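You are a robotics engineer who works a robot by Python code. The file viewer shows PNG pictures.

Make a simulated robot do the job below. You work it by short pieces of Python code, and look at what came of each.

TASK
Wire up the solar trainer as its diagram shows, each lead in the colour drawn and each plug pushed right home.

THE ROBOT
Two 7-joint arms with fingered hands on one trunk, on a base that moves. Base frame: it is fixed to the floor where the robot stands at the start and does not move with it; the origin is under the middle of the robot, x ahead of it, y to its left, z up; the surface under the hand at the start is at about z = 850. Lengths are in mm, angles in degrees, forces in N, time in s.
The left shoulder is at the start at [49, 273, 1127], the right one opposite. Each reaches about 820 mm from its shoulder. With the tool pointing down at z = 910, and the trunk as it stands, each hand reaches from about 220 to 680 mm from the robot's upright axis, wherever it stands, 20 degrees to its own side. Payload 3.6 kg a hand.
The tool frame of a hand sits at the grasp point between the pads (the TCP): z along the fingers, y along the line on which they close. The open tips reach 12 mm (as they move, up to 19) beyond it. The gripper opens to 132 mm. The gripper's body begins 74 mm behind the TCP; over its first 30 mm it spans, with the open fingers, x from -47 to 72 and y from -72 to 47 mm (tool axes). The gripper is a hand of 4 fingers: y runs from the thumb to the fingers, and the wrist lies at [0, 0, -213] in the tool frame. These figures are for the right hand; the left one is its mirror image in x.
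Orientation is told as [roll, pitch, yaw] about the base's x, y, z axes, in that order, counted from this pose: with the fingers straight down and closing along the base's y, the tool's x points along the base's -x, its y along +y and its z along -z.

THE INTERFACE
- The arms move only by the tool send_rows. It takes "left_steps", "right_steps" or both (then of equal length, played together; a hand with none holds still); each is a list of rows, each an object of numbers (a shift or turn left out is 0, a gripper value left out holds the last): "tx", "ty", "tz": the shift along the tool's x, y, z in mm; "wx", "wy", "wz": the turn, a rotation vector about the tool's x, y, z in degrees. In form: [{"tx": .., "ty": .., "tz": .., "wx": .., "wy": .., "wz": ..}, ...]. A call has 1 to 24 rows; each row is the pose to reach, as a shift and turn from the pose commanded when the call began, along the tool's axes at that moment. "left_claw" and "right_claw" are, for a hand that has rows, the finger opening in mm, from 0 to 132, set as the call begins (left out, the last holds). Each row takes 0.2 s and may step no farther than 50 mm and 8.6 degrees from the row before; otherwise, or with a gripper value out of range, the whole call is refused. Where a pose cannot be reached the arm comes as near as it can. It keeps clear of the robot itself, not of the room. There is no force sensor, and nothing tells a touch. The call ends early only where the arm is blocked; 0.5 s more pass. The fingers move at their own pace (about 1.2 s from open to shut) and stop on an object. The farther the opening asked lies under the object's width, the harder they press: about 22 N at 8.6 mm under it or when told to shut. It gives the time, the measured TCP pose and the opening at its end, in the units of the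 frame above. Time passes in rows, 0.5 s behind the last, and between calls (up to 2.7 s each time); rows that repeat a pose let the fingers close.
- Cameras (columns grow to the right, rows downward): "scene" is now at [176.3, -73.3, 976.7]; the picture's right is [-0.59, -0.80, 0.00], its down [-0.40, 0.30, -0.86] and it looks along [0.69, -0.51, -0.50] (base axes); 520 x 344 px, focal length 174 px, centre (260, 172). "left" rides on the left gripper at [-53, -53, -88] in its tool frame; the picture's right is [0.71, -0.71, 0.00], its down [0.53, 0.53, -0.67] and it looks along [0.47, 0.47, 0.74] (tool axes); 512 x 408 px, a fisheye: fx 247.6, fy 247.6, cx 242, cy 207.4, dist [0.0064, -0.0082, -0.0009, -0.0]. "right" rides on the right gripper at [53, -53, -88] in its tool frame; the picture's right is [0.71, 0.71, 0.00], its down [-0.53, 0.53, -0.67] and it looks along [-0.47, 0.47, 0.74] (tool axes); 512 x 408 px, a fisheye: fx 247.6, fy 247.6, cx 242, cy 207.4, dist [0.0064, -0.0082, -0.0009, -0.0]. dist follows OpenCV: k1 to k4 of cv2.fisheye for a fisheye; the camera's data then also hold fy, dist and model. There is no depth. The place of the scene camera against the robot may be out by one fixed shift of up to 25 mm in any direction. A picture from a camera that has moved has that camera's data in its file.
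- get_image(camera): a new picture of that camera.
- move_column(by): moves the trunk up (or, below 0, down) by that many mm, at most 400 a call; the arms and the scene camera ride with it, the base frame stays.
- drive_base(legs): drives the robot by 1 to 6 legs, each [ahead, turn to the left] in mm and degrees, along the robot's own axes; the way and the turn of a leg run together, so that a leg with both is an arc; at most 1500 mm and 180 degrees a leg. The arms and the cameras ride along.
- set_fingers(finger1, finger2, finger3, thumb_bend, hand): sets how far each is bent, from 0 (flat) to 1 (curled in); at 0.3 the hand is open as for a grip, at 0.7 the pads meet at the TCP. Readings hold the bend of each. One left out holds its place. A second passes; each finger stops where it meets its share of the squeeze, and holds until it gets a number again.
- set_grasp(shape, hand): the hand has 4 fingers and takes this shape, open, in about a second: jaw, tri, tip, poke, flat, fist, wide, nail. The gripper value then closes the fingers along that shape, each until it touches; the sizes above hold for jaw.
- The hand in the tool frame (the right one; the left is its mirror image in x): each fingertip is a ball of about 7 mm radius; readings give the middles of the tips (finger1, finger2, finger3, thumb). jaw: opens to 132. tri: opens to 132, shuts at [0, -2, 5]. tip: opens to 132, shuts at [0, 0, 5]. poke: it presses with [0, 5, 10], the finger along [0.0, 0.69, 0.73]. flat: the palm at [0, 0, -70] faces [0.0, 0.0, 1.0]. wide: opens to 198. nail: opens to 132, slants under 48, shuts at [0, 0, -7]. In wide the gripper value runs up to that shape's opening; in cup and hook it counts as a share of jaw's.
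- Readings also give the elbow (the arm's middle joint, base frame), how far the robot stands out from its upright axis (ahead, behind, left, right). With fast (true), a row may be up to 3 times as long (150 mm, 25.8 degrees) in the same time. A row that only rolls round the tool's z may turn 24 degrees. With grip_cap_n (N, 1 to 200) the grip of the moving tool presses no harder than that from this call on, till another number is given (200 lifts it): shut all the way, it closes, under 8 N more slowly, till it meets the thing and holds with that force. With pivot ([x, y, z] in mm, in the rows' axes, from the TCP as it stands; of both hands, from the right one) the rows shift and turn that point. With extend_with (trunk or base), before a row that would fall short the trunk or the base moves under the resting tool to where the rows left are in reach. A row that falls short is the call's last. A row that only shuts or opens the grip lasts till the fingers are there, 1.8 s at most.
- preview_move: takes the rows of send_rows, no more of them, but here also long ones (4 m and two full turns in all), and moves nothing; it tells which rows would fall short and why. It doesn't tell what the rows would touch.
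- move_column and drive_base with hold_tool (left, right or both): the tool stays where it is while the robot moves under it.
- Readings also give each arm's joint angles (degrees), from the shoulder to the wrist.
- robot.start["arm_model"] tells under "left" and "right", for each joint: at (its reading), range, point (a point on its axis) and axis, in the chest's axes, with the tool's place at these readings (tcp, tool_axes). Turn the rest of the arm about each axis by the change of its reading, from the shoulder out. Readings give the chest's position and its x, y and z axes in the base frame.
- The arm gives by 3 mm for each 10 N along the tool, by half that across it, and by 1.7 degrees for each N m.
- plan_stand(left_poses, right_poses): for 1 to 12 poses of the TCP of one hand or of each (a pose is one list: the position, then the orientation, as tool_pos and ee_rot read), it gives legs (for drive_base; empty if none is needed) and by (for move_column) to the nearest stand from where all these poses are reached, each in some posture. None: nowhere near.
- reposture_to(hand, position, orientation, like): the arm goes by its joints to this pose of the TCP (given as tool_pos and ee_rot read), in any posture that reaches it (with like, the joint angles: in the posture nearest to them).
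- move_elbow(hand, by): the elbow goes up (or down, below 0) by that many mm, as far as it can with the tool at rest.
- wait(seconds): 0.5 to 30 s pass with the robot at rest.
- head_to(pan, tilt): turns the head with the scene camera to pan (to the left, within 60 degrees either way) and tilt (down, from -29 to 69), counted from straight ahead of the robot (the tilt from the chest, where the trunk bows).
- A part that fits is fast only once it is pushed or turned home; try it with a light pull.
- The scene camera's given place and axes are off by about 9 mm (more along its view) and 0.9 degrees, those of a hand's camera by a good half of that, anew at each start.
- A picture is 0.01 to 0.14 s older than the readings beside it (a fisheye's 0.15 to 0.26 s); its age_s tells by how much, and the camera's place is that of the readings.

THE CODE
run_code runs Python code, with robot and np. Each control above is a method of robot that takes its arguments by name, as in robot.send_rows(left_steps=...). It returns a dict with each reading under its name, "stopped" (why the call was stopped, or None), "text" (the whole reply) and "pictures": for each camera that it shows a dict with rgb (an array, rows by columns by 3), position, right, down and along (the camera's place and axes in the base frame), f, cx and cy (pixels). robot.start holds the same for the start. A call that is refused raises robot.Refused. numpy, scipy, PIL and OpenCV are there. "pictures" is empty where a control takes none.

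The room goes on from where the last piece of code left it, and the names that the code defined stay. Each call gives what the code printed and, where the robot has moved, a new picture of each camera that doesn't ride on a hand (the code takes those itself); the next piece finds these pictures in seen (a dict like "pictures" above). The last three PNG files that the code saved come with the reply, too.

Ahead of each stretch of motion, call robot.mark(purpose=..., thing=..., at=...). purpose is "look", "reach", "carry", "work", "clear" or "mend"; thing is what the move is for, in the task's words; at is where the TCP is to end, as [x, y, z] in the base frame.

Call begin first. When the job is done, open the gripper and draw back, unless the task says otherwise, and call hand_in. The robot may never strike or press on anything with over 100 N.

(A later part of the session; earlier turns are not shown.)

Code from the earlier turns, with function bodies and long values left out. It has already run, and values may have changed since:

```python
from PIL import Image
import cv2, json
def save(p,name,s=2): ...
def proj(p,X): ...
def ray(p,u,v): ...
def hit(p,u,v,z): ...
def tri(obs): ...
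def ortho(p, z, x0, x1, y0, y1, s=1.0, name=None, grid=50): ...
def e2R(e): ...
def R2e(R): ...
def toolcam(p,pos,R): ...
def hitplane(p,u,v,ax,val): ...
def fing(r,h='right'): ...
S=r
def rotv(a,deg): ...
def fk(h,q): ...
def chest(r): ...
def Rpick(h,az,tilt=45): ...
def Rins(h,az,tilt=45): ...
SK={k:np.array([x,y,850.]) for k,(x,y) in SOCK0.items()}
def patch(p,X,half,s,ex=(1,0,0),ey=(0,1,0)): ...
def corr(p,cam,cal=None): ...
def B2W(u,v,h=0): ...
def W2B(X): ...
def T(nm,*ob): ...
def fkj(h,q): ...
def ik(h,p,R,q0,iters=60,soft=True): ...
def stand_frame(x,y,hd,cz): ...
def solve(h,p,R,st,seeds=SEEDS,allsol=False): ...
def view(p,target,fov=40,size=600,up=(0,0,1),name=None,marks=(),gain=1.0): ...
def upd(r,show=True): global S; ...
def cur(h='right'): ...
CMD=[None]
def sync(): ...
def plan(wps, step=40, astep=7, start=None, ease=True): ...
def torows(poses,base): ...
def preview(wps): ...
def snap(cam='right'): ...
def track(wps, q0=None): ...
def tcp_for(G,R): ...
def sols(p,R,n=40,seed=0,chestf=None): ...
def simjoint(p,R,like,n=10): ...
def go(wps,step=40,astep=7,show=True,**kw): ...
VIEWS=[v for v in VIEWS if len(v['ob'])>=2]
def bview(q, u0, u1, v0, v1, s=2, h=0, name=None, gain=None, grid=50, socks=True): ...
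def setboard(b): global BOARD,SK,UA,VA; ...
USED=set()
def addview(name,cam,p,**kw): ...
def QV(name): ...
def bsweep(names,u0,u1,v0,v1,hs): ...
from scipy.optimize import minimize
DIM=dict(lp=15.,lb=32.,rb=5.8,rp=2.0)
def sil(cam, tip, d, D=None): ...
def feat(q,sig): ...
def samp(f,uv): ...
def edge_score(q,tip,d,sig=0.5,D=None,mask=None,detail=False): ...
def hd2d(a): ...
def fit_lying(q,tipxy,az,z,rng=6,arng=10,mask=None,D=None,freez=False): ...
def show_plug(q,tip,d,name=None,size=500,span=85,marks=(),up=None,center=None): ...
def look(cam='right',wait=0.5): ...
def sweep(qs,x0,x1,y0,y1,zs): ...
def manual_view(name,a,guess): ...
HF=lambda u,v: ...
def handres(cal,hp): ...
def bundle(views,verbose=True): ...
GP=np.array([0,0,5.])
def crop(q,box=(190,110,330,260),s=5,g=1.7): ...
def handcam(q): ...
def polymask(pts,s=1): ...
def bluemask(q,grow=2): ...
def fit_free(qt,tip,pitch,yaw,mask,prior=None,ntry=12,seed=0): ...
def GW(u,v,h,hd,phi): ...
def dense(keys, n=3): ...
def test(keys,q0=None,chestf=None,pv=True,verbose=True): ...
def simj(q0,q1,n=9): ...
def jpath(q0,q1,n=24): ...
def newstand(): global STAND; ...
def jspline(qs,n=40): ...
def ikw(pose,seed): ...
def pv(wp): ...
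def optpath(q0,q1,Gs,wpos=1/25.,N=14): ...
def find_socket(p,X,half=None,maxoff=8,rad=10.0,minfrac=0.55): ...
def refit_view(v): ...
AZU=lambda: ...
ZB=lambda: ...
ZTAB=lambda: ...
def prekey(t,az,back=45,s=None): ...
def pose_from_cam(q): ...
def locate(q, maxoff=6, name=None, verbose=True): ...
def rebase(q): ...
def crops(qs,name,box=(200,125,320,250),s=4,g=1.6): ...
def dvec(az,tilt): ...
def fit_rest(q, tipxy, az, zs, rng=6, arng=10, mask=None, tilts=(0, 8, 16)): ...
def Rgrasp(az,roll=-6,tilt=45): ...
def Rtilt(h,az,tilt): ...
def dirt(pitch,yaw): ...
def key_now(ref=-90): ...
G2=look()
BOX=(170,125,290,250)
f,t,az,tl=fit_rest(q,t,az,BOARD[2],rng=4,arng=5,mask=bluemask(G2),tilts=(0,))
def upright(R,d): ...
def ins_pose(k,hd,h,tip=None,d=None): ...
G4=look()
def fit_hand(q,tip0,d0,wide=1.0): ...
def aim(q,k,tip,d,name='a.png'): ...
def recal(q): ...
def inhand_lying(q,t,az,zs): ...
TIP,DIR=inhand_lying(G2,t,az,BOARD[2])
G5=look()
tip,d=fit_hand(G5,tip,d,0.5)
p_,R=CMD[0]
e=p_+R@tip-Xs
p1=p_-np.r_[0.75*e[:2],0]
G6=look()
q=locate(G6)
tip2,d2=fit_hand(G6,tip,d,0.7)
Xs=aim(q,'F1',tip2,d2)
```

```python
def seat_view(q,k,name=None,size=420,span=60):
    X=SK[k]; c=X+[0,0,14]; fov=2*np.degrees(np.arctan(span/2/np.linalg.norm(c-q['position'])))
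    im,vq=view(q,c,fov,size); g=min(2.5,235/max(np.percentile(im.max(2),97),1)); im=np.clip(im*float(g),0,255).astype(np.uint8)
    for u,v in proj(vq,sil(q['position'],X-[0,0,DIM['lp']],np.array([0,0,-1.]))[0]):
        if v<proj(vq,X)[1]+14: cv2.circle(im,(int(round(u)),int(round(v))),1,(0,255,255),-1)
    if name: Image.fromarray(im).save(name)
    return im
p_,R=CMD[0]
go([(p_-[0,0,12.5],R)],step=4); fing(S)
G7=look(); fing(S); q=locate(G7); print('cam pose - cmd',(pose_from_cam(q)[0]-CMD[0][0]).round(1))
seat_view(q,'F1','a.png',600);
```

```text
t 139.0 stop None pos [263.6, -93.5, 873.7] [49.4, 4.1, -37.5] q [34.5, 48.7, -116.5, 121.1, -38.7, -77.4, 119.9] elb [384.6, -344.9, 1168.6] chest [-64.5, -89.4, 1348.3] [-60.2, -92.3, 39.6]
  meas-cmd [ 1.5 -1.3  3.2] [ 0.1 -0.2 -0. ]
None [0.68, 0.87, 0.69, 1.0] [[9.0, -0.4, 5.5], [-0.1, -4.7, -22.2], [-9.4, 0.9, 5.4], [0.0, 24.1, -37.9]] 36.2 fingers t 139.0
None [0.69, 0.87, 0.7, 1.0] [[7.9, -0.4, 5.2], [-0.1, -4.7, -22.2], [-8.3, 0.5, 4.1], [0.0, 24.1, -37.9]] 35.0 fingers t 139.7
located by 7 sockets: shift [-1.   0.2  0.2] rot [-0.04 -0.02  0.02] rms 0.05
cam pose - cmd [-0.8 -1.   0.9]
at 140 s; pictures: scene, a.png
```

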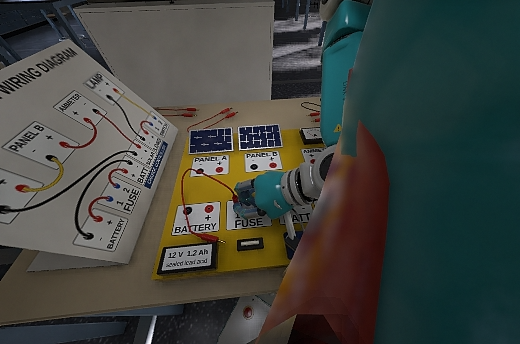

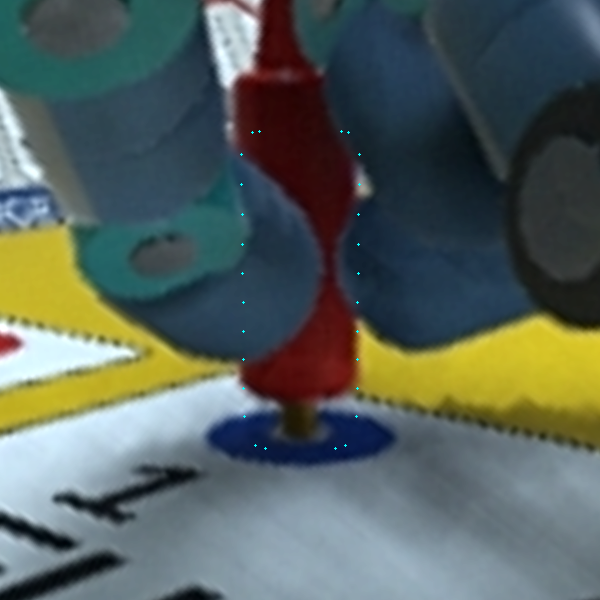

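```python
Xs=hit(q,*q['ob']['F1'],BOARD[2]) if 'F1' in q['ob'] else SK['F1']
fing(upd(robot.set_fingers(finger1=0.635,finger3=0.635,hand='right'),False))
H0=snap(); q=locate(H0); rebase(q)
R=Rtilt('right',-128,-48); ld=hd2d(52)
go([(tcp_for(Xs+[0,0,44]+1.0*ld,R),R)],step=12); fing(S)
H1=look(); q1=locate(H1); print('G',(pose_from_cam(q1)[0]+R@GP-Xs).round(1))
fing(upd(robot.set_fingers(finger1=0.73,finger3=0.73,hand='right'),False))
H2=look(); fing(S); q2=locate(H2)
Image.fromarray(np.hstack([seat_view(x,'F1',size=450,span=90) for x in(q,q1,q2)])).save('a.png')
```

```text
None [0.62, 0.87, 0.63, 1.0] [[19.2, 0.7, 6.1], [-0.3, -5.6, -21.9], [-17.4, 0.7, 4.1], [0.4, 23.2, -37.8]] 38.3 fingers t 141.5
located by 7 sockets: shift [-0.4  0.  -0.2] rot [-0.1   0.04  0.06] rms 0.06
t 142.7 stop None pos [266.9, -89.4, 898.4] [47.9, 0.2, -38.1] q [36.4, 49.5, -114.8, 127.0, -32.9, -82.3, 112.7] elb [392.5, -340.3, 1175.6] chest [-63.9, -89.5, 1348.1] [-60.2, -92.3, 39.6]
  meas-cmd [ 0.8 -1.8  0.6] [ 0.   0.2 -0.1]
None [0.63, 0.87, 0.63, 1.0] [[18.2, 0.5, 5.1], [-0.3, -5.6, -21.9], [-17.4, 0.7, 4.1], [0.1, 23.6, -38.4]] 37.8 fingers t 142.7
located by 7 sockets: shift [-0.2  1.2 -0.3] rot [-0.03  0.05  0.01] rms 0.03
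G [ 0.9 -0.4 43.5]
None [0.7, 0.87, 0.7, 1.0] [[7.4, 0.2, 4.0], [0.0, -6.6, -22.5], [-7.0, 1.1, 5.4], [0.1, 23.6, -38.4]] 34.0 fingers t 144.5
None [0.7, 0.87, 0.7, 1.0] [[6.9, 0.3, 5.4], [-0.1, -4.5, -22.2], [-7.0, 1.1, 5.4], [0.1, 23.6, -38.4]] 34.1 fingers t 145.1
located by 7 sockets: shift [-0.3  1.1 -0.3] rot [-0.03  0.03  0.01] rms 0.03
at 145 s; pictures: scene, a.png
```

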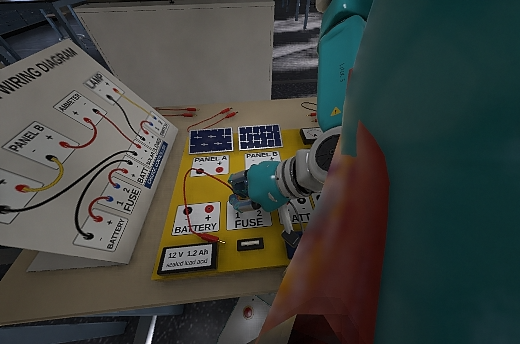

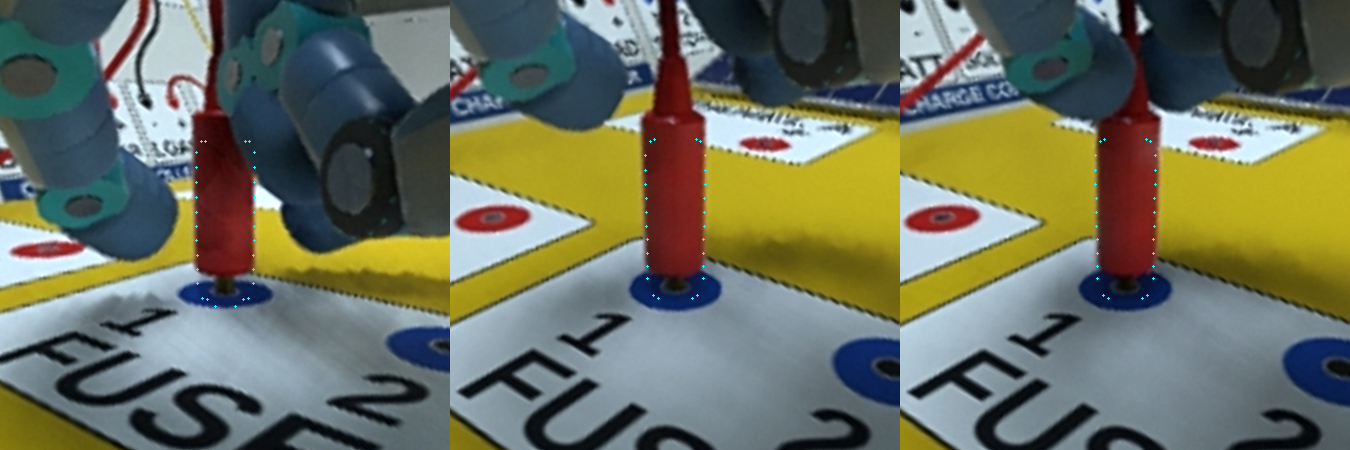

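```python
p_,R=CMD[0]
go([(p_-[0,0,12]+1.0*ld,R)],step=4); fing(S)
H3=look(); fing(S); q=locate(H3); print('cam pose - cmd',(pose_from_cam(q)[0]-CMD[0][0]).round(1))
seat_view(q,'F1','a.png',600,80);
```

```text
t 146.6 stop None pos [266.9, -87.3, 890.0] [48.5, 0.3, -38.2] q [36.4, 48.3, -115.3, 125.0, -33.4, -81.9, 114.1] elb [387.4, -340.6, 1176.0] chest [-64.3, -89.2, 1349.5] [-60.2, -92.3, 39.6]
  meas-cmd [ 0.2 -0.4  4.2] [ 0.6 -0.1 -0.2]
None [0.73, 0.87, 0.71, 1.0] [[2.1, -0.5, 1.7], [0.1, -5.5, -21.6], [-5.8, 0.5, 4.5], [0.1, 23.6, -38.4]] 32.2 fingers t 146.6
None [0.73, 0.87, 0.7, 1.0] [[2.2, -0.1, 3.2], [0.7, -5.1, -21.8], [-7.5, 0.2, 3.8], [0.1, 23.6, -38.4]] 32.6 fingers t 147.1
located by 7 sockets: shift [-1.3 -0.5 -0.8] rot [-0.07  0.07  0.04] rms 0.07
cam pose - cmd [-1.   0.5  5. ]
at 147 s; pictures: scene, a.png
```

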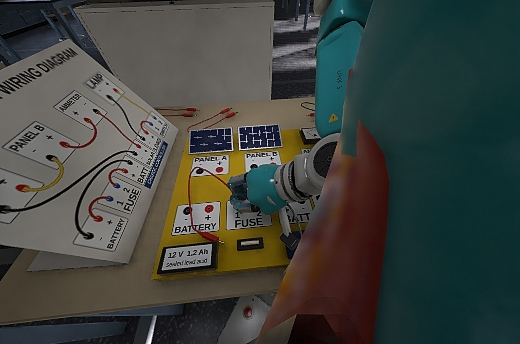

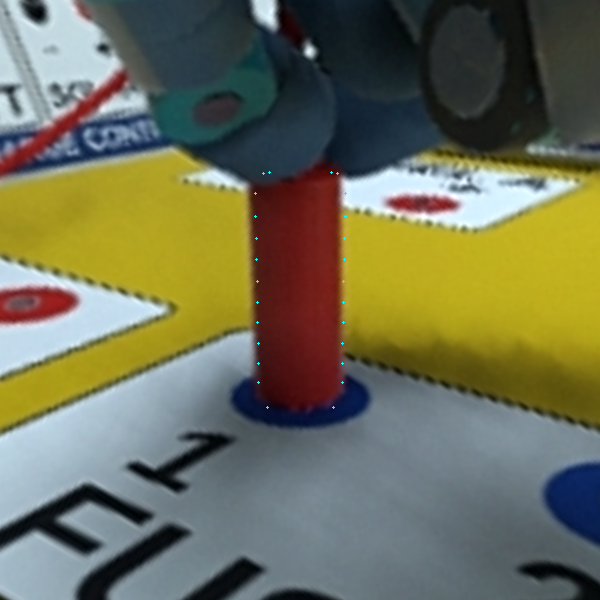

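```python
robot.mark(purpose="clear",thing="red plug in FUSE 1",at=list((SK['F1']+[0,0,90]-40*ld).round()))
p_,R=CMD[0]
go([(p_+[0,0,8],R)],step=10,show=False)
fing(upd(robot.set_fingers(finger1=0.62,finger3=0.62,hand='right'),False))
go([(p_+[0,0,60]-35*ld,R)],step=25)
USED.add('F1')
H4=look(); q=locate(H4,name='H4'); rebase(q)
seat_view(q,'F1','b.png',500,70); save(H4,'a.png')
bview(q,-40,200,-130,200,2.5,h=6,name='c.png');
```

```text
None [0.62, 0.87, 0.62, 1.0] [[20.7, -0.2, 5.3], [-0.2, -5.6, -21.8], [-19.4, -0.2, 4.6], [0.1, 23.6, -38.4]] 38.0 fingers t 149.2
t 150.5 stop None pos [247.3, -116.7, 946.0] [47.8, 0.3, -38.1] q [35.4, 53.0, -118.0, 138.7, -36.7, -90.2, 108.6] elb [392.1, -363.0, 1186.0] chest [-62.8, -88.6, 1348.9] [-60.2, -92.3, 39.6]
  meas-cmd [ 2.1 -2.3  0.2] [ 0.   0.4 -0.1]
located by 8 sockets: shift [-0.5  0.3 -1.4] rot [-0.12 -0.03  0.06] rms 0.05
at 151 s; pictures: scene, b.png, a.png, c.png
```

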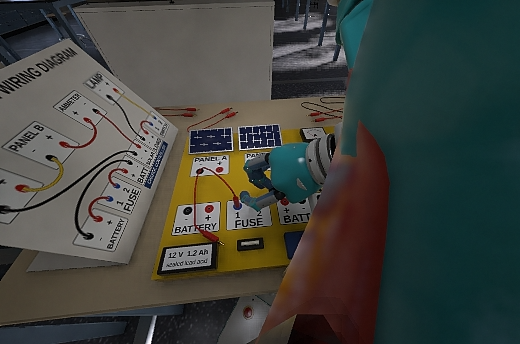

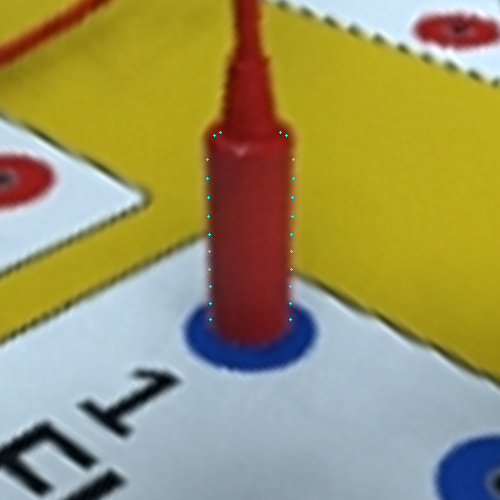

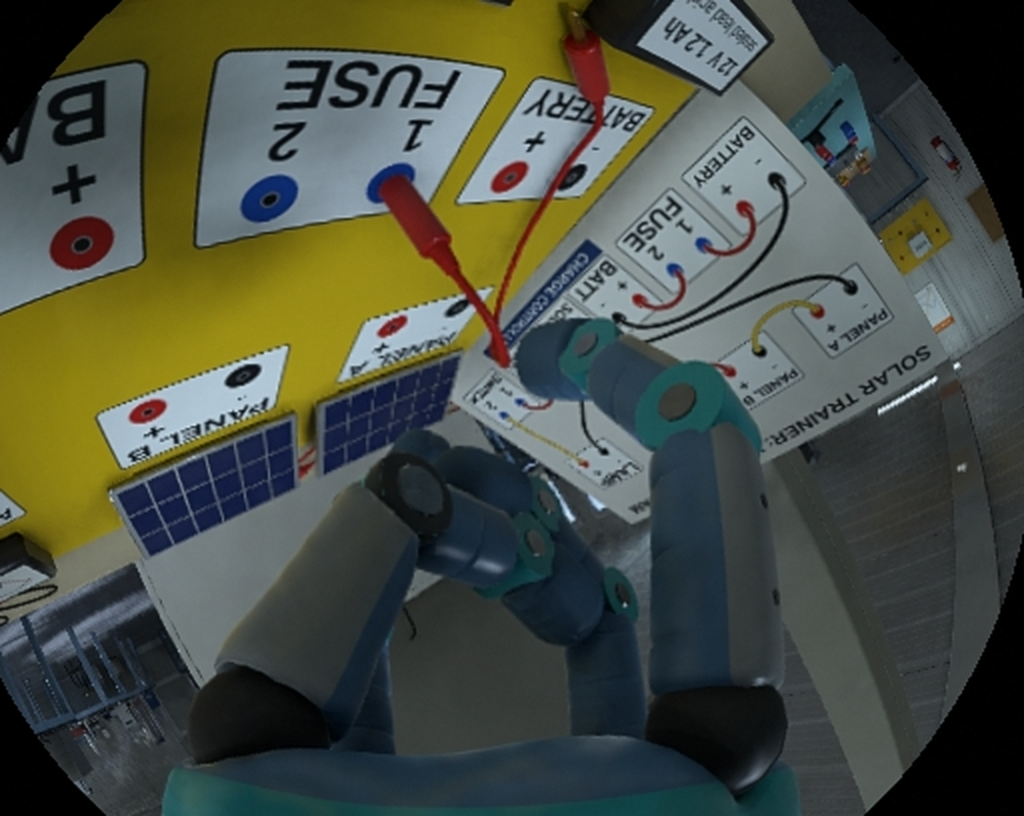

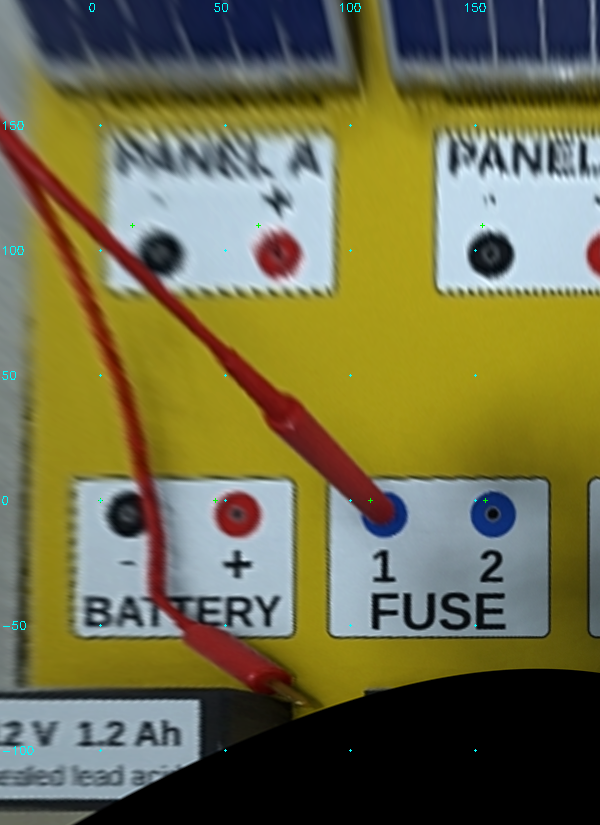

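```python
qs_=locate(snap('scene')); ql=locate(snap('left'))
f,t,az,tl=fit_rest(q,B2W(84,-82),AZU()-35,BOARD[2],rng=8,arng=10,tilts=(0,8,16,24)); print(W2B(t).round(1),az-AZU(),tl)
d=dvec(az,tl)
Image.fromarray(np.hstack([show_plug(x,t,d,size=420,span=130,up=(0,0,1)) for x in(q,qs_,ql)])).save('a.png')
Image.fromarray(np.hstack([bview(x,-60,160,-130,190,2,h=0) for x in(q,qs_,ql)])).save('b.png')
print([W2B(x['position']).round() for x in(q,qs_,ql)])
```

```text
located by 5 sockets: shift [ 0.1  1.8 -0.7] rot [-0.1  -0.15 -0.01] rms 0.06
located by 12 sockets: shift [-0.1 -0.6  0.1] rot [-0.01  0.06  0.02] rms 0.06
  fit by tilt [(0, np.float64(63.4)), (8, np.float64(58.2)), (16, np.float64(58.4)), (24, np.float64(56.4))]
[ 80.3 -81.1   5.8] -35.71339100590413 0
[array([ 211., -104.,  110.]), array([ 146., -188.,  345.]), array([-152.,   -3.,  663.])]
at 151 s; pictures: a.png, b.png
```

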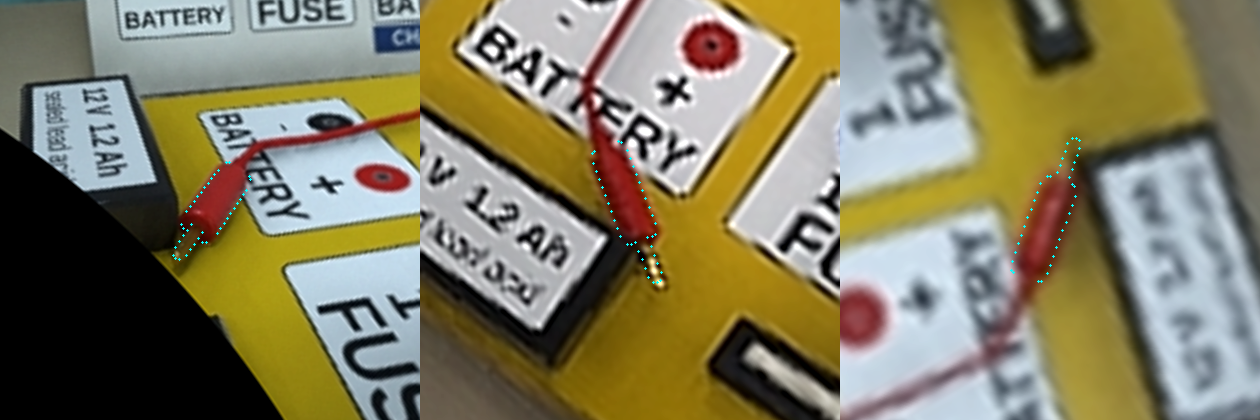

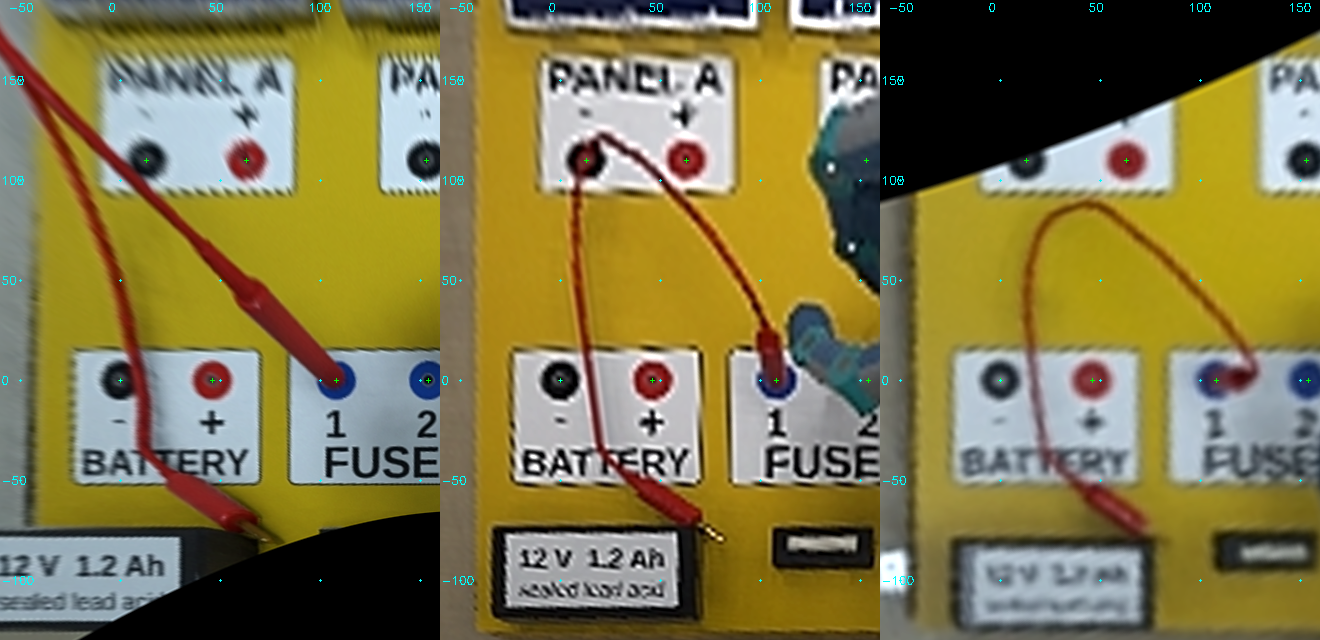

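```python
tB,azB=t,az
azh=AZU()-53; Rp=Rpick('right',azh); G=B2W(53.5,-53.5,9.5)
k0=key_now(); kpre=[*W2B(G-45*Rp[:,2]+[0,0,8]),azh,0]; print(np.round(k0),np.round(kpre))
keys=[k0,(110,-50,115,-140,65),(55,-45,95,-153,20),kpre]
qs,e=test(keys); print(qs[::2].round())
for hd in(-160,-170,-180):
    test([kpre,(53,-53,50,azh,0),(50,-25,75,(azh+hd)/2,50),(46,0,50,hd,92),(46,0,22,hd,92)],q0=qs[-1],pv=False)
```

```text
[ 139.  -13.   91. -128.   93.] [  34.  -28.   49. -158.    0.]
err 5.8 margin [76. 34.  3.  2. 42. 15.  3.] maxstep 54.0 end [ 62.  32. -98.  72. 122. -73.  55.] elb [ 412. -176. 1232.]
    right hand would fall short: row 2, 3, 4, 5, 6, 7, 8, 9, 10, 11, 12, 13, 14 (row 2: the arm would meet the robot's body; short by 4.0 mm and 2.0 degrees; another posture of the arm reaches the last pose; with extend_with the robot
[[  39.   49. -115.  142.  -24.  -96.  108.]
 [  87.   11. -141.  142.   20.  -88.  168.]
 [  85.   29. -127.  141.   33.  -73.  148.]
 [  78.   40. -112.  133.   53.  -64.  124.]
 [  79.   41. -110.  121.   77.  -55.  106.]
 [  75.   40. -106.  106.  100.  -56.   84.]
 [  67.   36. -101.   86.  117.  -65.   64.]]
err 0.2 margin [95. 51. 37. 19. 44.  7. 36.] maxstep 15.0 end [  38.   28. -103.  110.   -7. -103.  128.] elb [ 351. -240. 1125.]
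err 0.2 margin [96. 47. 37. 20. 44.  2. 30.] maxstep 17.0 end [  39.   24. -101.  107.    0. -109.  135.] elb [ 341. -219. 1122.]
err 0.1 margin [96. 41. 38. 21. 44.  2. 16.] maxstep 16.0 end [  48.   18. -107.  102.   17. -111.  151.] elb [ 344. -169. 1144.]
at 151 s; pictures: scene
```

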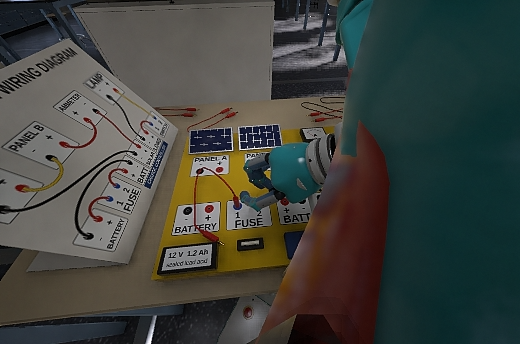

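```python
keys=[k0,(125,-8,105,-130,65),(85,-15,108,-142,35),(45,-25,90,-155,8),kpre]
qs,e=test(keys)
wp=dense(keys)
if pv(wp):
    robot.mark(purpose="reach",thing="red lead, second plug",at=list(G.round()))
    go(wp); fing(S)
    I0=look(); q=locate(I0,name='I0'); rebase(q)
    f,t,az,tl=fit_rest(q,tB,azB,BOARD[2],rng=4,arng=5,mask=bluemask(I0),tilts=(0,12)); print(W2B(t).round(1),az-AZU(),tl)
    save(I0,'a.png'); bview(q,0,120,-110,10,5,h=6,name='b.png',grid=10)
```

```text
err 8.5 margin [82. 51.  3.  2. 42. 22. 21.] maxstep 35.0 end [ 62.  32. -98.  72. 122. -73.  55.] elb [ 412. -176. 1232.]
    every row is in reach
  preview 16 rows: every row is in reach
t 155.0 stop None pos [264.3, -7.1, 903.6] [-45.3, 0.0, -67.7] q [68.7, 30.0, -110.2, 71.9, 134.4, -66.9, 49.2] elb [412.6, -154.4, 1257.8] chest [-62.7, -88.6, 1349.5] [-60.2, -92.3, 39.6]
  meas-cmd [ 1.8 -1.3  0.3] [-0.1  0.3 -0.1]
None [0.62, 0.87, 0.62, 1.0] [[20.7, -0.2, 5.3], [-0.2, -5.6, -21.8], [-19.4, -0.2, 4.6], [0.2, 23.9, -37.8]] 38.5 fingers t 155.0
located by 8 sockets: shift [-0.2 -0.3 -0.7] rot [ 0.04 -0.05 -0.03] rms 0.04
  fit by tilt [(0, np.float64(59.2)), (12, np.float64(56.5))]
[ 82.  -81.7   5.8] -34.322502988666685 0
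at 156 s; pictures: scene, a.png, b.png
```

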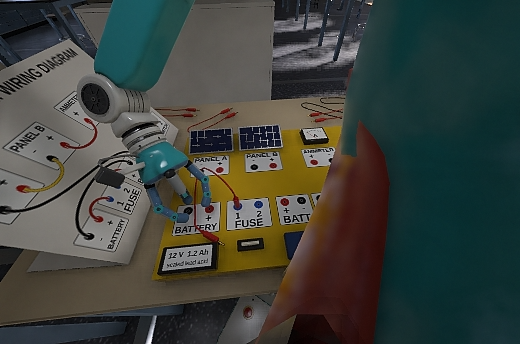

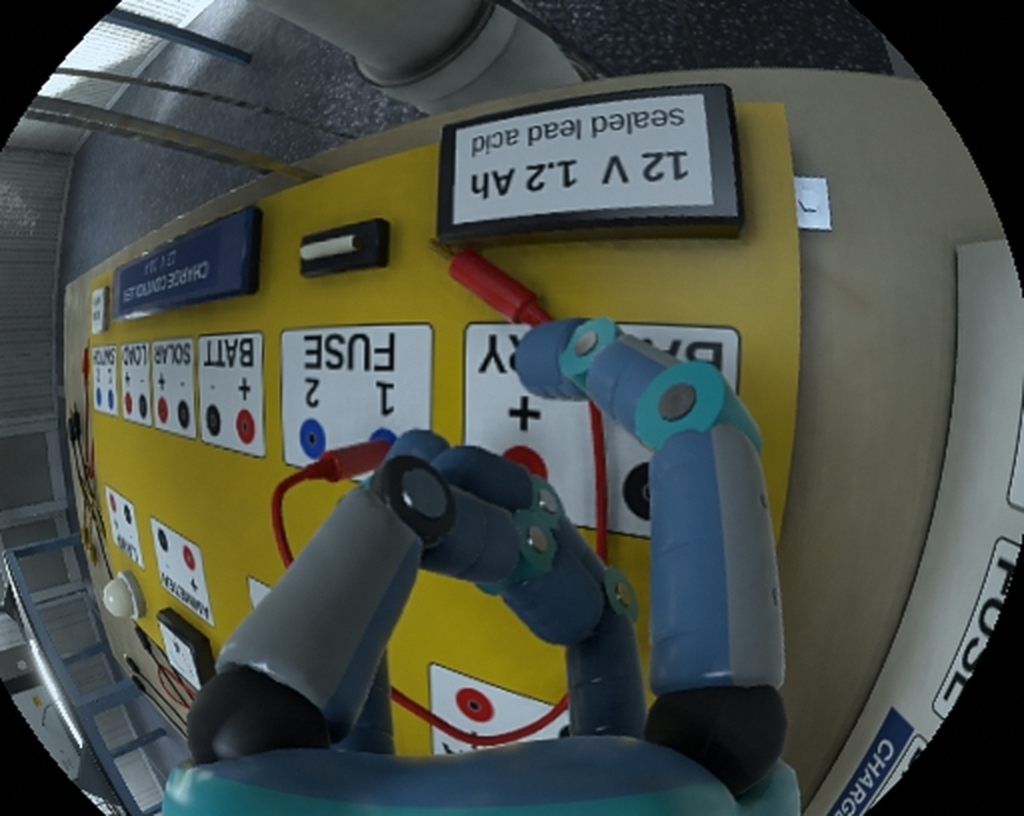

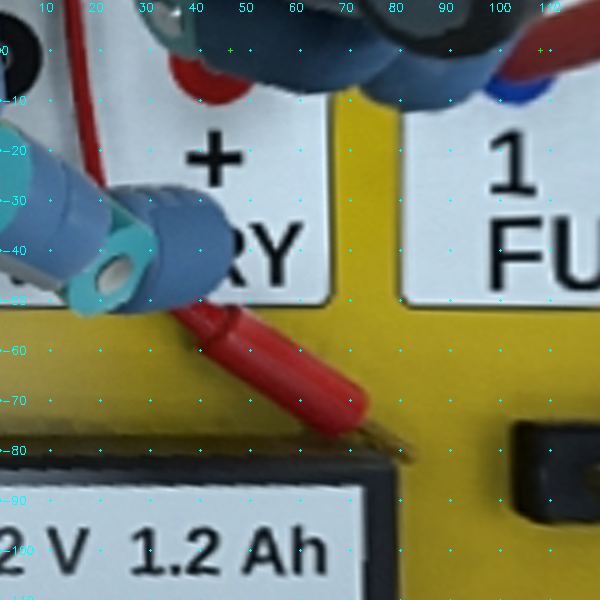

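```python
Rp=Rpick('right',azh); G=B2W(55,-55.5,9.6)
go([(tcp_for(G+[0,0,24]-4*hd2d(azh),Rp),Rp),(tcp_for(G+[0,0,12],Rp),Rp),(tcp_for(G,Rp),Rp)],step=12); fing(S)
I1=snap()
fing(upd(robot.set_fingers(finger1=0.695,finger3=0.695,hand='right'),False))
I2=look(); fing(S); q=locate(I2)
f,t,az,tl=fit_rest(q,B2W(79,-83),AZU()-44,BOARD[2],rng=4,arng=10,mask=bluemask(I2),tilts=(0,)); print(W2B(t).round(1),az-AZU())
TIP,DIR=inhand_lying(I2,t,az,BOARD[2])
Image.fromarray(np.hstack([crop(I1,BOX,4),crop(I2,BOX,4),show_plug(q,t,hd2d(az),size=500)])).save('a.png')
```

```text
t 157.4 stop None pos [229.8, -20.2, 863.1] [-45.1, 0.0, -67.5] q [64.8, 26.8, -112.5, 72.0, 132.6, -61.1, 50.0] elb [400.7, -153.0, 1231.2] chest [-62.4, -89.7, 1348.5] [-60.2, -92.3, 39.6]
  meas-cmd [-0.9 -1.3 -0.5] [-0.   0.1  0.1]
None [0.62, 0.87, 0.62, 1.0] [[20.7, -0.2, 5.3], [-0.2, -5.6, -21.8], [-19.4, -0.2, 4.6], [0.2, 23.9, -37.8]] 38.6 fingers t 157.4
None [0.67, 0.87, 0.67, 1.0] [[10.9, 0.0, 6.1], [-0.3, -6.1, -23.5], [-11.0, -0.6, 7.0], [-0.4, 23.7, -38.7]] 36.6 fingers t 158.9
None [0.67, 0.87, 0.67, 1.0] [[10.9, 0.0, 6.1], [0.0, -5.9, -22.1], [-11.3, -0.5, 6.4], [0.1, 23.9, -37.6]] 36.4 fingers t 159.4
located by 5 sockets: shift [ 0.2  0.7 -0.1] rot [-0.01 -0.07 -0.04] rms 0.05
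  fit by tilt [(0, np.float64(40.3))]
[ 85.5 -75.5   5.8] -34.26784360981907
  fit by tilt [(0, np.float64(49.6))]
tip in tool [-12.2 -22.9  33.7] dir [-0.301 -0.672  0.677] G over surface 9.7
at 159 s; pictures: scene, a.png
```

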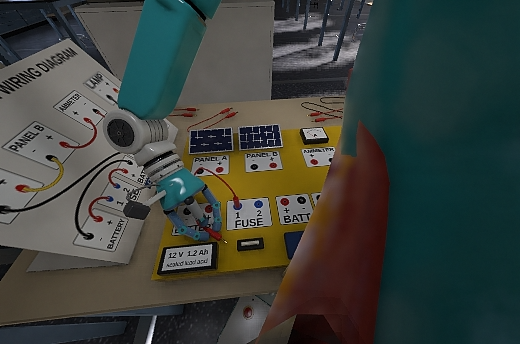

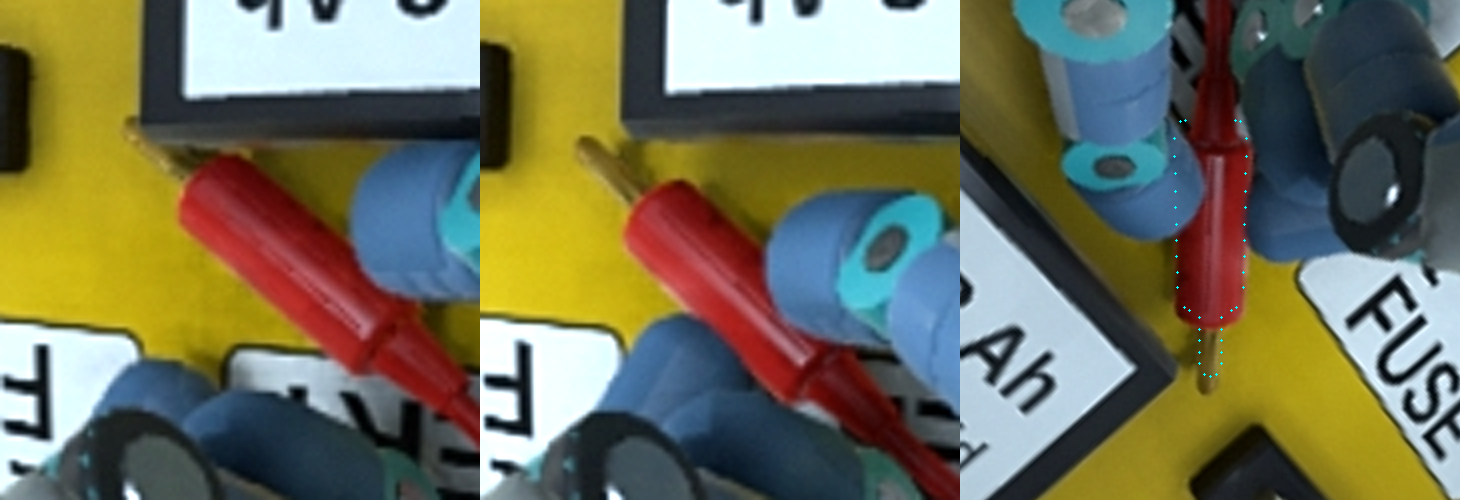

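```python
rebase(q); k0=key_now(-150)
robot.mark(purpose="carry",thing="red plug to BATTERY +",at=list(B2W(46,0,50).round()))
wp=dense([k0,(55,-53,40,k0[3],3),(52,-30,68,-168,48)])
pe=ins_pose('BATTERY+',-178,12)
pv(wp+[pe])
go(wp,step=20,astep=6); fing(S)
I3=look(); fing(S); tip,d=fit_hand(I3,TIP,DIR)
crops([I2,I3],'a.png',BOX)
```

```text
preview 16 rows: every row is in reach
t 162.1 stop None pos [252.8, -23.2, 923.4] [3.5, 0.2, -78.2] q [85.6, 30.7, -123.9, 119.9, 54.8, -50.2, 148.8] elb [416.5, -122.6, 1344.1] chest [-62.0, -89.9, 1348.5] [-60.2, -92.3, 39.6]
  meas-cmd [ 0.2  0.6 -0.1] [ 0.3 -0.4 -0.2]
None [0.68, 0.87, 0.67, 1.0] [[10.9, 0.0, 6.1], [0.0, -5.9, -22.1], [-11.3, -0.5, 6.4], [0.1, 23.9, -37.6]] 35.6 fingers t 162.1
None [0.68, 0.87, 0.67, 1.0] [[10.9, 0.0, 6.1], [0.0, -5.9, -22.1], [-11.3, -0.5, 6.4], [0.1, 23.9, -37.6]] 35.8 fingers t 162.6
in hand: tip [-10.5 -23.1  34.9] moved [ 1.7 -0.2  1.2] pitch -1.5 yaw 3.3 score 53.2
at 163 s; pictures: scene, a.png
```

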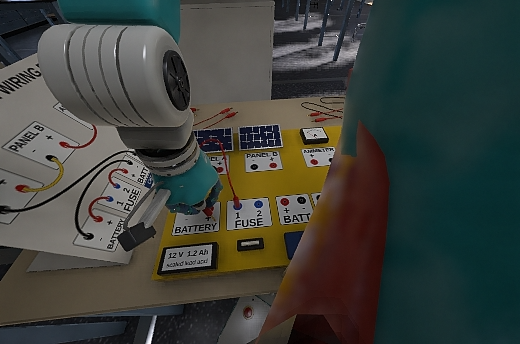

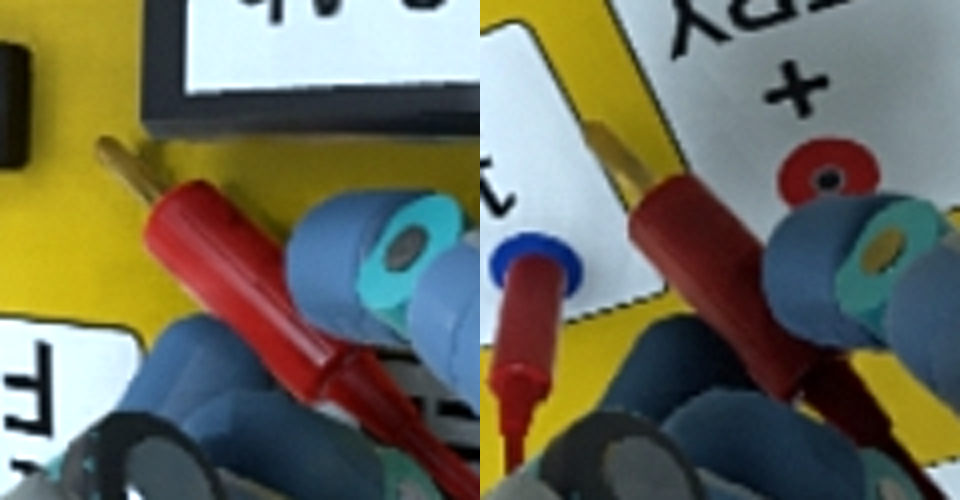

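```python
TIP,DIR=tip,d
go([ins_pose('BATTERY+',-178,11)],step=20,astep=6); fing(S)
I4=look(); q=locate(I4,name='I4'); tip,d=fit_hand(I4,TIP,DIR); Xs=aim(q,'BATTERY+',tip,d,'b.png')
save(I4,'a.png'); crops([I3,I4],'c.png',BOX)
```

```text
t 164.8 stop None pos [276.3, -27.4, 903.3] [43.5, 14.3, -88.3] q [50.9, 24.6, -110.2, 115.7, 8.6, -108.7, 161.6] elb [370.1, -184.9, 1163.5] chest [-62.7, -88.7, 1347.8] [-60.2, -92.3, 39.6]
  meas-cmd [-0.  -1.7 -0.8] [ 0.1 -0.2 -0.1]
None [0.68, 0.87, 0.67, 1.0] [[8.7, -0.2, 6.9], [0.0, -5.9, -22.1], [-11.3, -0.5, 6.4], [0.1, 23.9, -37.6]] 35.8 fingers t 164.8
located by 8 sockets: shift [-0.1  0.5 -1.6] rot [0.06 0.08 0.05] rms 0.05
in hand: tip [ -9.  -24.3  34.3] moved [ 1.5 -1.1 -0.6] pitch 2.7 yaw 2.4 score 57.5
pin - hole [-1.62  2.63 10.46] lean [-2.4  2.5]
at 165 s; pictures: scene, b.png, a.png, c.png
```

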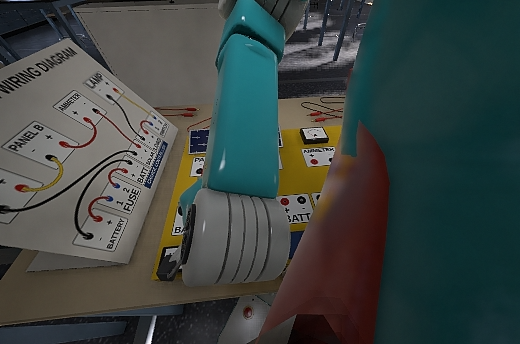

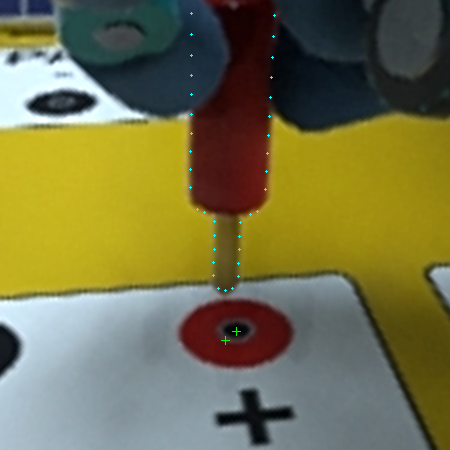

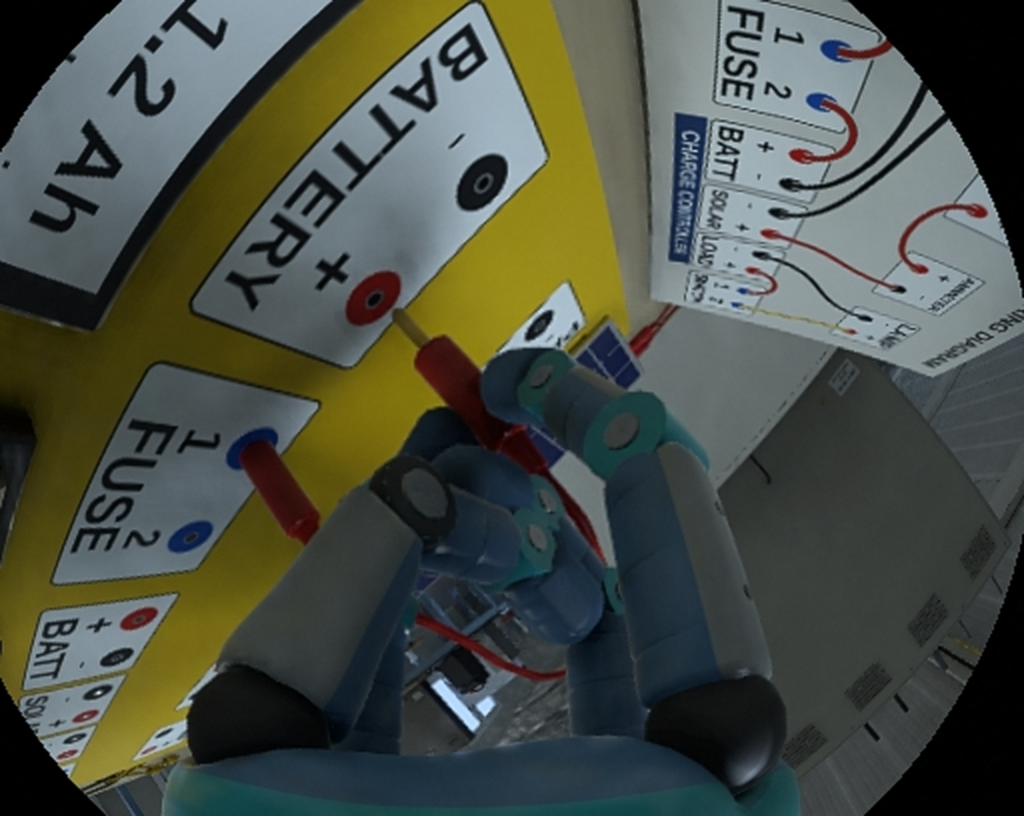

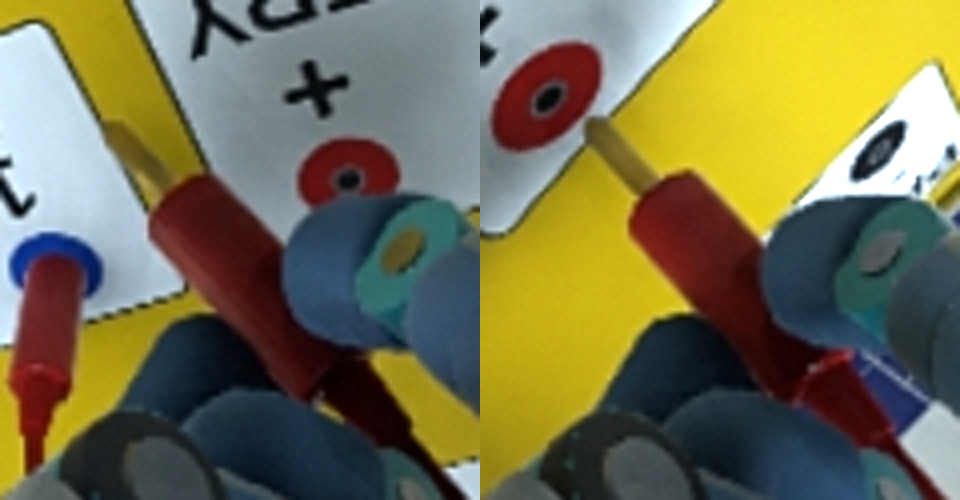

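```python
T0,D0_=inhand_lying(I2,B2W(87.5,-77.5),AZU()-35,BOARD[2])
tip,d=fit_hand(I4,T0,D0_,1.3); Xs=aim(q,'BATTERY+',tip,d,None)
rebase(q); R=upright(CMD[0][1],d)
go([(Xs+[0,0,2.5]-R@tip,R)],step=6,astep=3)
I5=look(); q=locate(I5); tip,d=fit_hand(I5,T0,D0_,1.3); Xs=aim(q,'BATTERY+',tip,d)
```

```text
fit by tilt [(0, np.float64(49.6))]
tip in tool [-12.2 -22.9  33.7] dir [-0.301 -0.672  0.677] G over surface 9.7
in hand: tip [ -9.1 -24.2  34.5] moved [ 3.1 -1.3  0.8] pitch 1.6 yaw 6.0 score 57.0
pin - hole [-1.43  2.51 10.35] lean [-2.9  2.6]
t 166.1 stop None pos [276.4, -27.8, 895.6] [46.4, 11.5, -87.7] q [47.7, 22.9, -108.8, 112.0, 6.6, -110.9, 157.1] elb [359.1, -191.1, 1150.7] chest [-63.9, -88.8, 1348.7] [-60.2, -92.3, 39.6]
  meas-cmd [ 1.2 -2.6  0.3] [-0.   0.  -0.1]
located by 7 sockets: shift [-1.9 -0.2  0.7] rot [-0.03  0.11 -0.04] rms 0.06
in hand: tip [ -8.8 -24.4  34.1] moved [ 3.5 -1.5  0.4] pitch 1.9 yaw 6.0 score 54.9
pin - hole [-0.44  0.08  2.94] lean [-0.3  0. ]
at 167 s; pictures: scene, a.png
```

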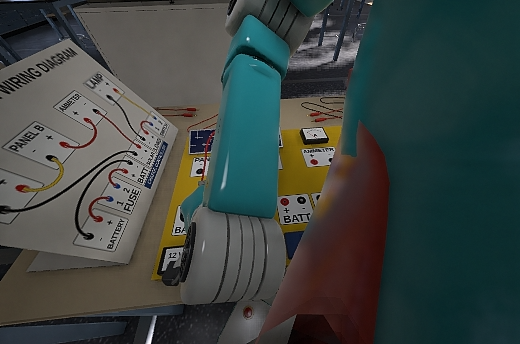

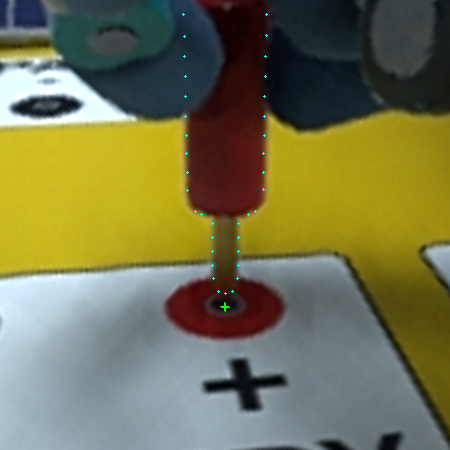

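```python
robot.mark(purpose="work",thing="red plug into BATTERY +",at=list((SK['BATTERY+']+[0,0,28]).round()))
rebase(q); p_,R=CMD[0]; e=p_+R@tip-Xs; p1=p_-np.r_[0.75*e[:2],0]; p2=p1-[0,0,e[2]+11.5]
print('camera corner',W2B(p2+R@[72,-72,-74]).round())
go([(p1-[0,0,1],R),(p2,R)],step=4); fing(S)
I6=look(); q=locate(I6); print('cam pose - cmd',(pose_from_cam(q)[0]-CMD[0][0]).round(1))
seat_view(q,'BATTERY+','a.png',450,70);
```

```text
camera corner [  10. -127.   44.]
t 167.8 stop None pos [275.8, -26.9, 882.9] [46.4, 11.6, -87.7] q [41.8, 23.9, -104.5, 109.4, 0.2, -109.4, 151.2] elb [350.5, -212.6, 1129.1] chest [-64.4, -89.0, 1348.2] [-60.2, -92.3, 39.6]
  meas-cmd [ 0.2 -1.5  1.8] [ 0.   0.  -0.1]
None [0.68, 0.87, 0.67, 1.0] [[8.7, -0.2, 6.9], [0.0, -5.9, -22.1], [-10.6, 0.3, 6.7], [0.1, 23.9, -37.6]] 35.8 fingers t 167.8
located by 7 sockets: shift [-0.4  0.6 -1.5] rot [0.1  0.06 0.01] rms 0.09
cam pose - cmd [-0.   0.5  1.4]
at 168 s; pictures: scene, a.png
```

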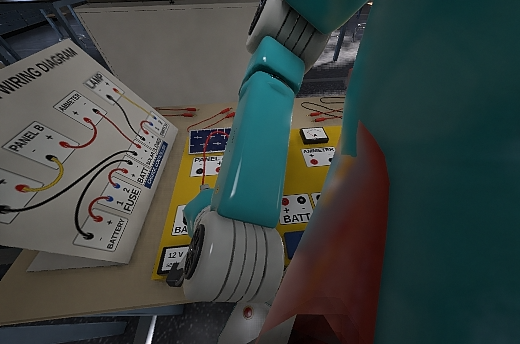

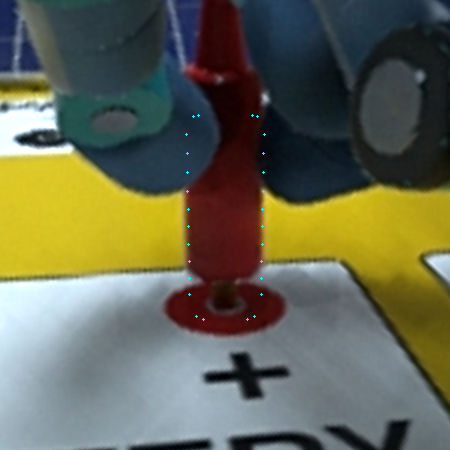

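```python
def fingers(b,show=True):
    r=upd(robot.set_fingers(finger1=b,finger3=b,hand='right'),False)
    if show: print('  tips',r['right_fingertips'][0],r['right_fingertips'][2])
def seat_gap(q,k):
    # height of the plug body's lower face over the socket, by the edge fit
    Xs=SK[k]; best=[]
    for g in np.arange(-2,12.1,0.25):
        s=0
        Pn,Nn,Wt=sil(q['position'],Xs+[0,0,g-DIM['lp']],np.array([0,0,-1.]))
        v=Xs-q['position']; v[2]=0; v/=np.linalg.norm(v); n=np.cross([0,0,1],v)
        a=np.linspace(-1.0,1.0,9); ring=lambda z,sg:Xs+[0,0,z]+DIM['rb']*(np.outer(np.cos(a),sg*v)+np.outer(np.sin(a),n))
        f=feat(q,0.4); lo=samp(f,proj(q,ring(g+0.55,-1)))-samp(f,proj(q,ring(g-0.55,-1)))
        best.append((np.sqrt(np.linalg.norm(lo,axis=1)).mean(),g))
    best.sort(reverse=True); return [(round(float(g),2),round(float(s),2)) for s,g in best[:3]]
def press(k,hd,gap=6.0,depth=6.5,tilt=-48):
    R=Rtilt('right',hd,tilt); ld=hd2d(hd+180); Xs=SK[k]
    fingers(0.635)
    p0=tcp_for(Xs+[0,0,30.5+gap+7.5]+1.0*ld,R)
    go([(p0,R)],step=14,show=False)
    fingers(0.73)
    pd=p0-[0,0,gap+depth+0.5]+1.0*ld
    go([(pd,R)],step=4,show=False)
    a=look(); q=locate(a); e=pose_from_cam(q)[0]-CMD[0][0]; print('  give',e.round(1),'tips',S['right_fingertips'][0],S['right_fingertips'][2]); return q
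rebase(q); CMD[0]=(CMD[0][0]-[0,0,1.2],CMD[0][1])
q=press('BATTERY+',-178); print(seat_gap(q,'BATTERY+'))
seat_view(q,'BATTERY+','a.png',500,80);
```

```text
tips [17.5, 0.0, 4.9] [-19.7, 0.6, 6.3]
  tips [7.5, 0.2, 4.9] [-6.5, 0.3, 4.0]
located by 6 sockets: shift [-0.7  0.4  0.2] rot [ 0.03  0.06 -0.06] rms 0.05
  give [-0.3  0.5  5. ] tips [7.1, -0.7, 3.5] [-6.4, -0.1, 3.4]
[(-2.0, 2.48), (-1.75, 2.24), (-1.5, 1.85)]
at 173 s; pictures: scene, a.png
```

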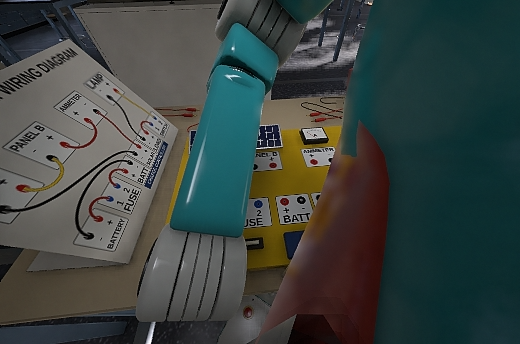

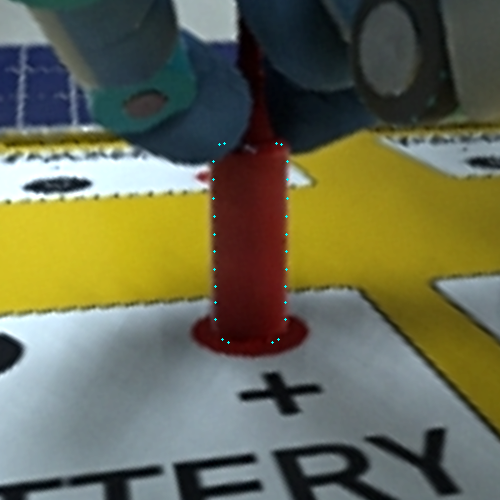

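```python
def release(k,hd,back=35,up=40):
    p_,R=CMD[0]; ld=hd2d(hd+180)
    go([(p_+[0,0,8],R)],step=10,show=False)
    robot.mark(purpose="clear",thing="plug in "+k,at=list((p_+[0,0,up]-back*ld).round()))
    fingers(0.625,False)
    go([(p_+[0,0,up]-back*ld,R)],step=25,show=False); USED.add(k)
    a=look(); q=locate(a); rebase(q); return q
q=release('BATTERY+',-178,30,30)
Image.fromarray(np.hstack([seat_view(q,k,size=400,span=70) for k in('BATTERY+','F1')])).save('b.png')
ql=locate(snap('left')); 
Image.fromarray(np.hstack([bview(ql,-60,260,-130,190,2),cv2.resize(q['rgb'],(803,640))])).save('a.png')
```

```text
located by 9 sockets: shift [-0.5  0.8 -0.1] rot [-0.06  0.02  0.04] rms 0.29
located by 8 sockets: shift [-0.1 -0.2  0.1] rot [-0.01  0.03  0.02] rms 0.05
at 177 s; pictures: scene, b.png, a.png
```

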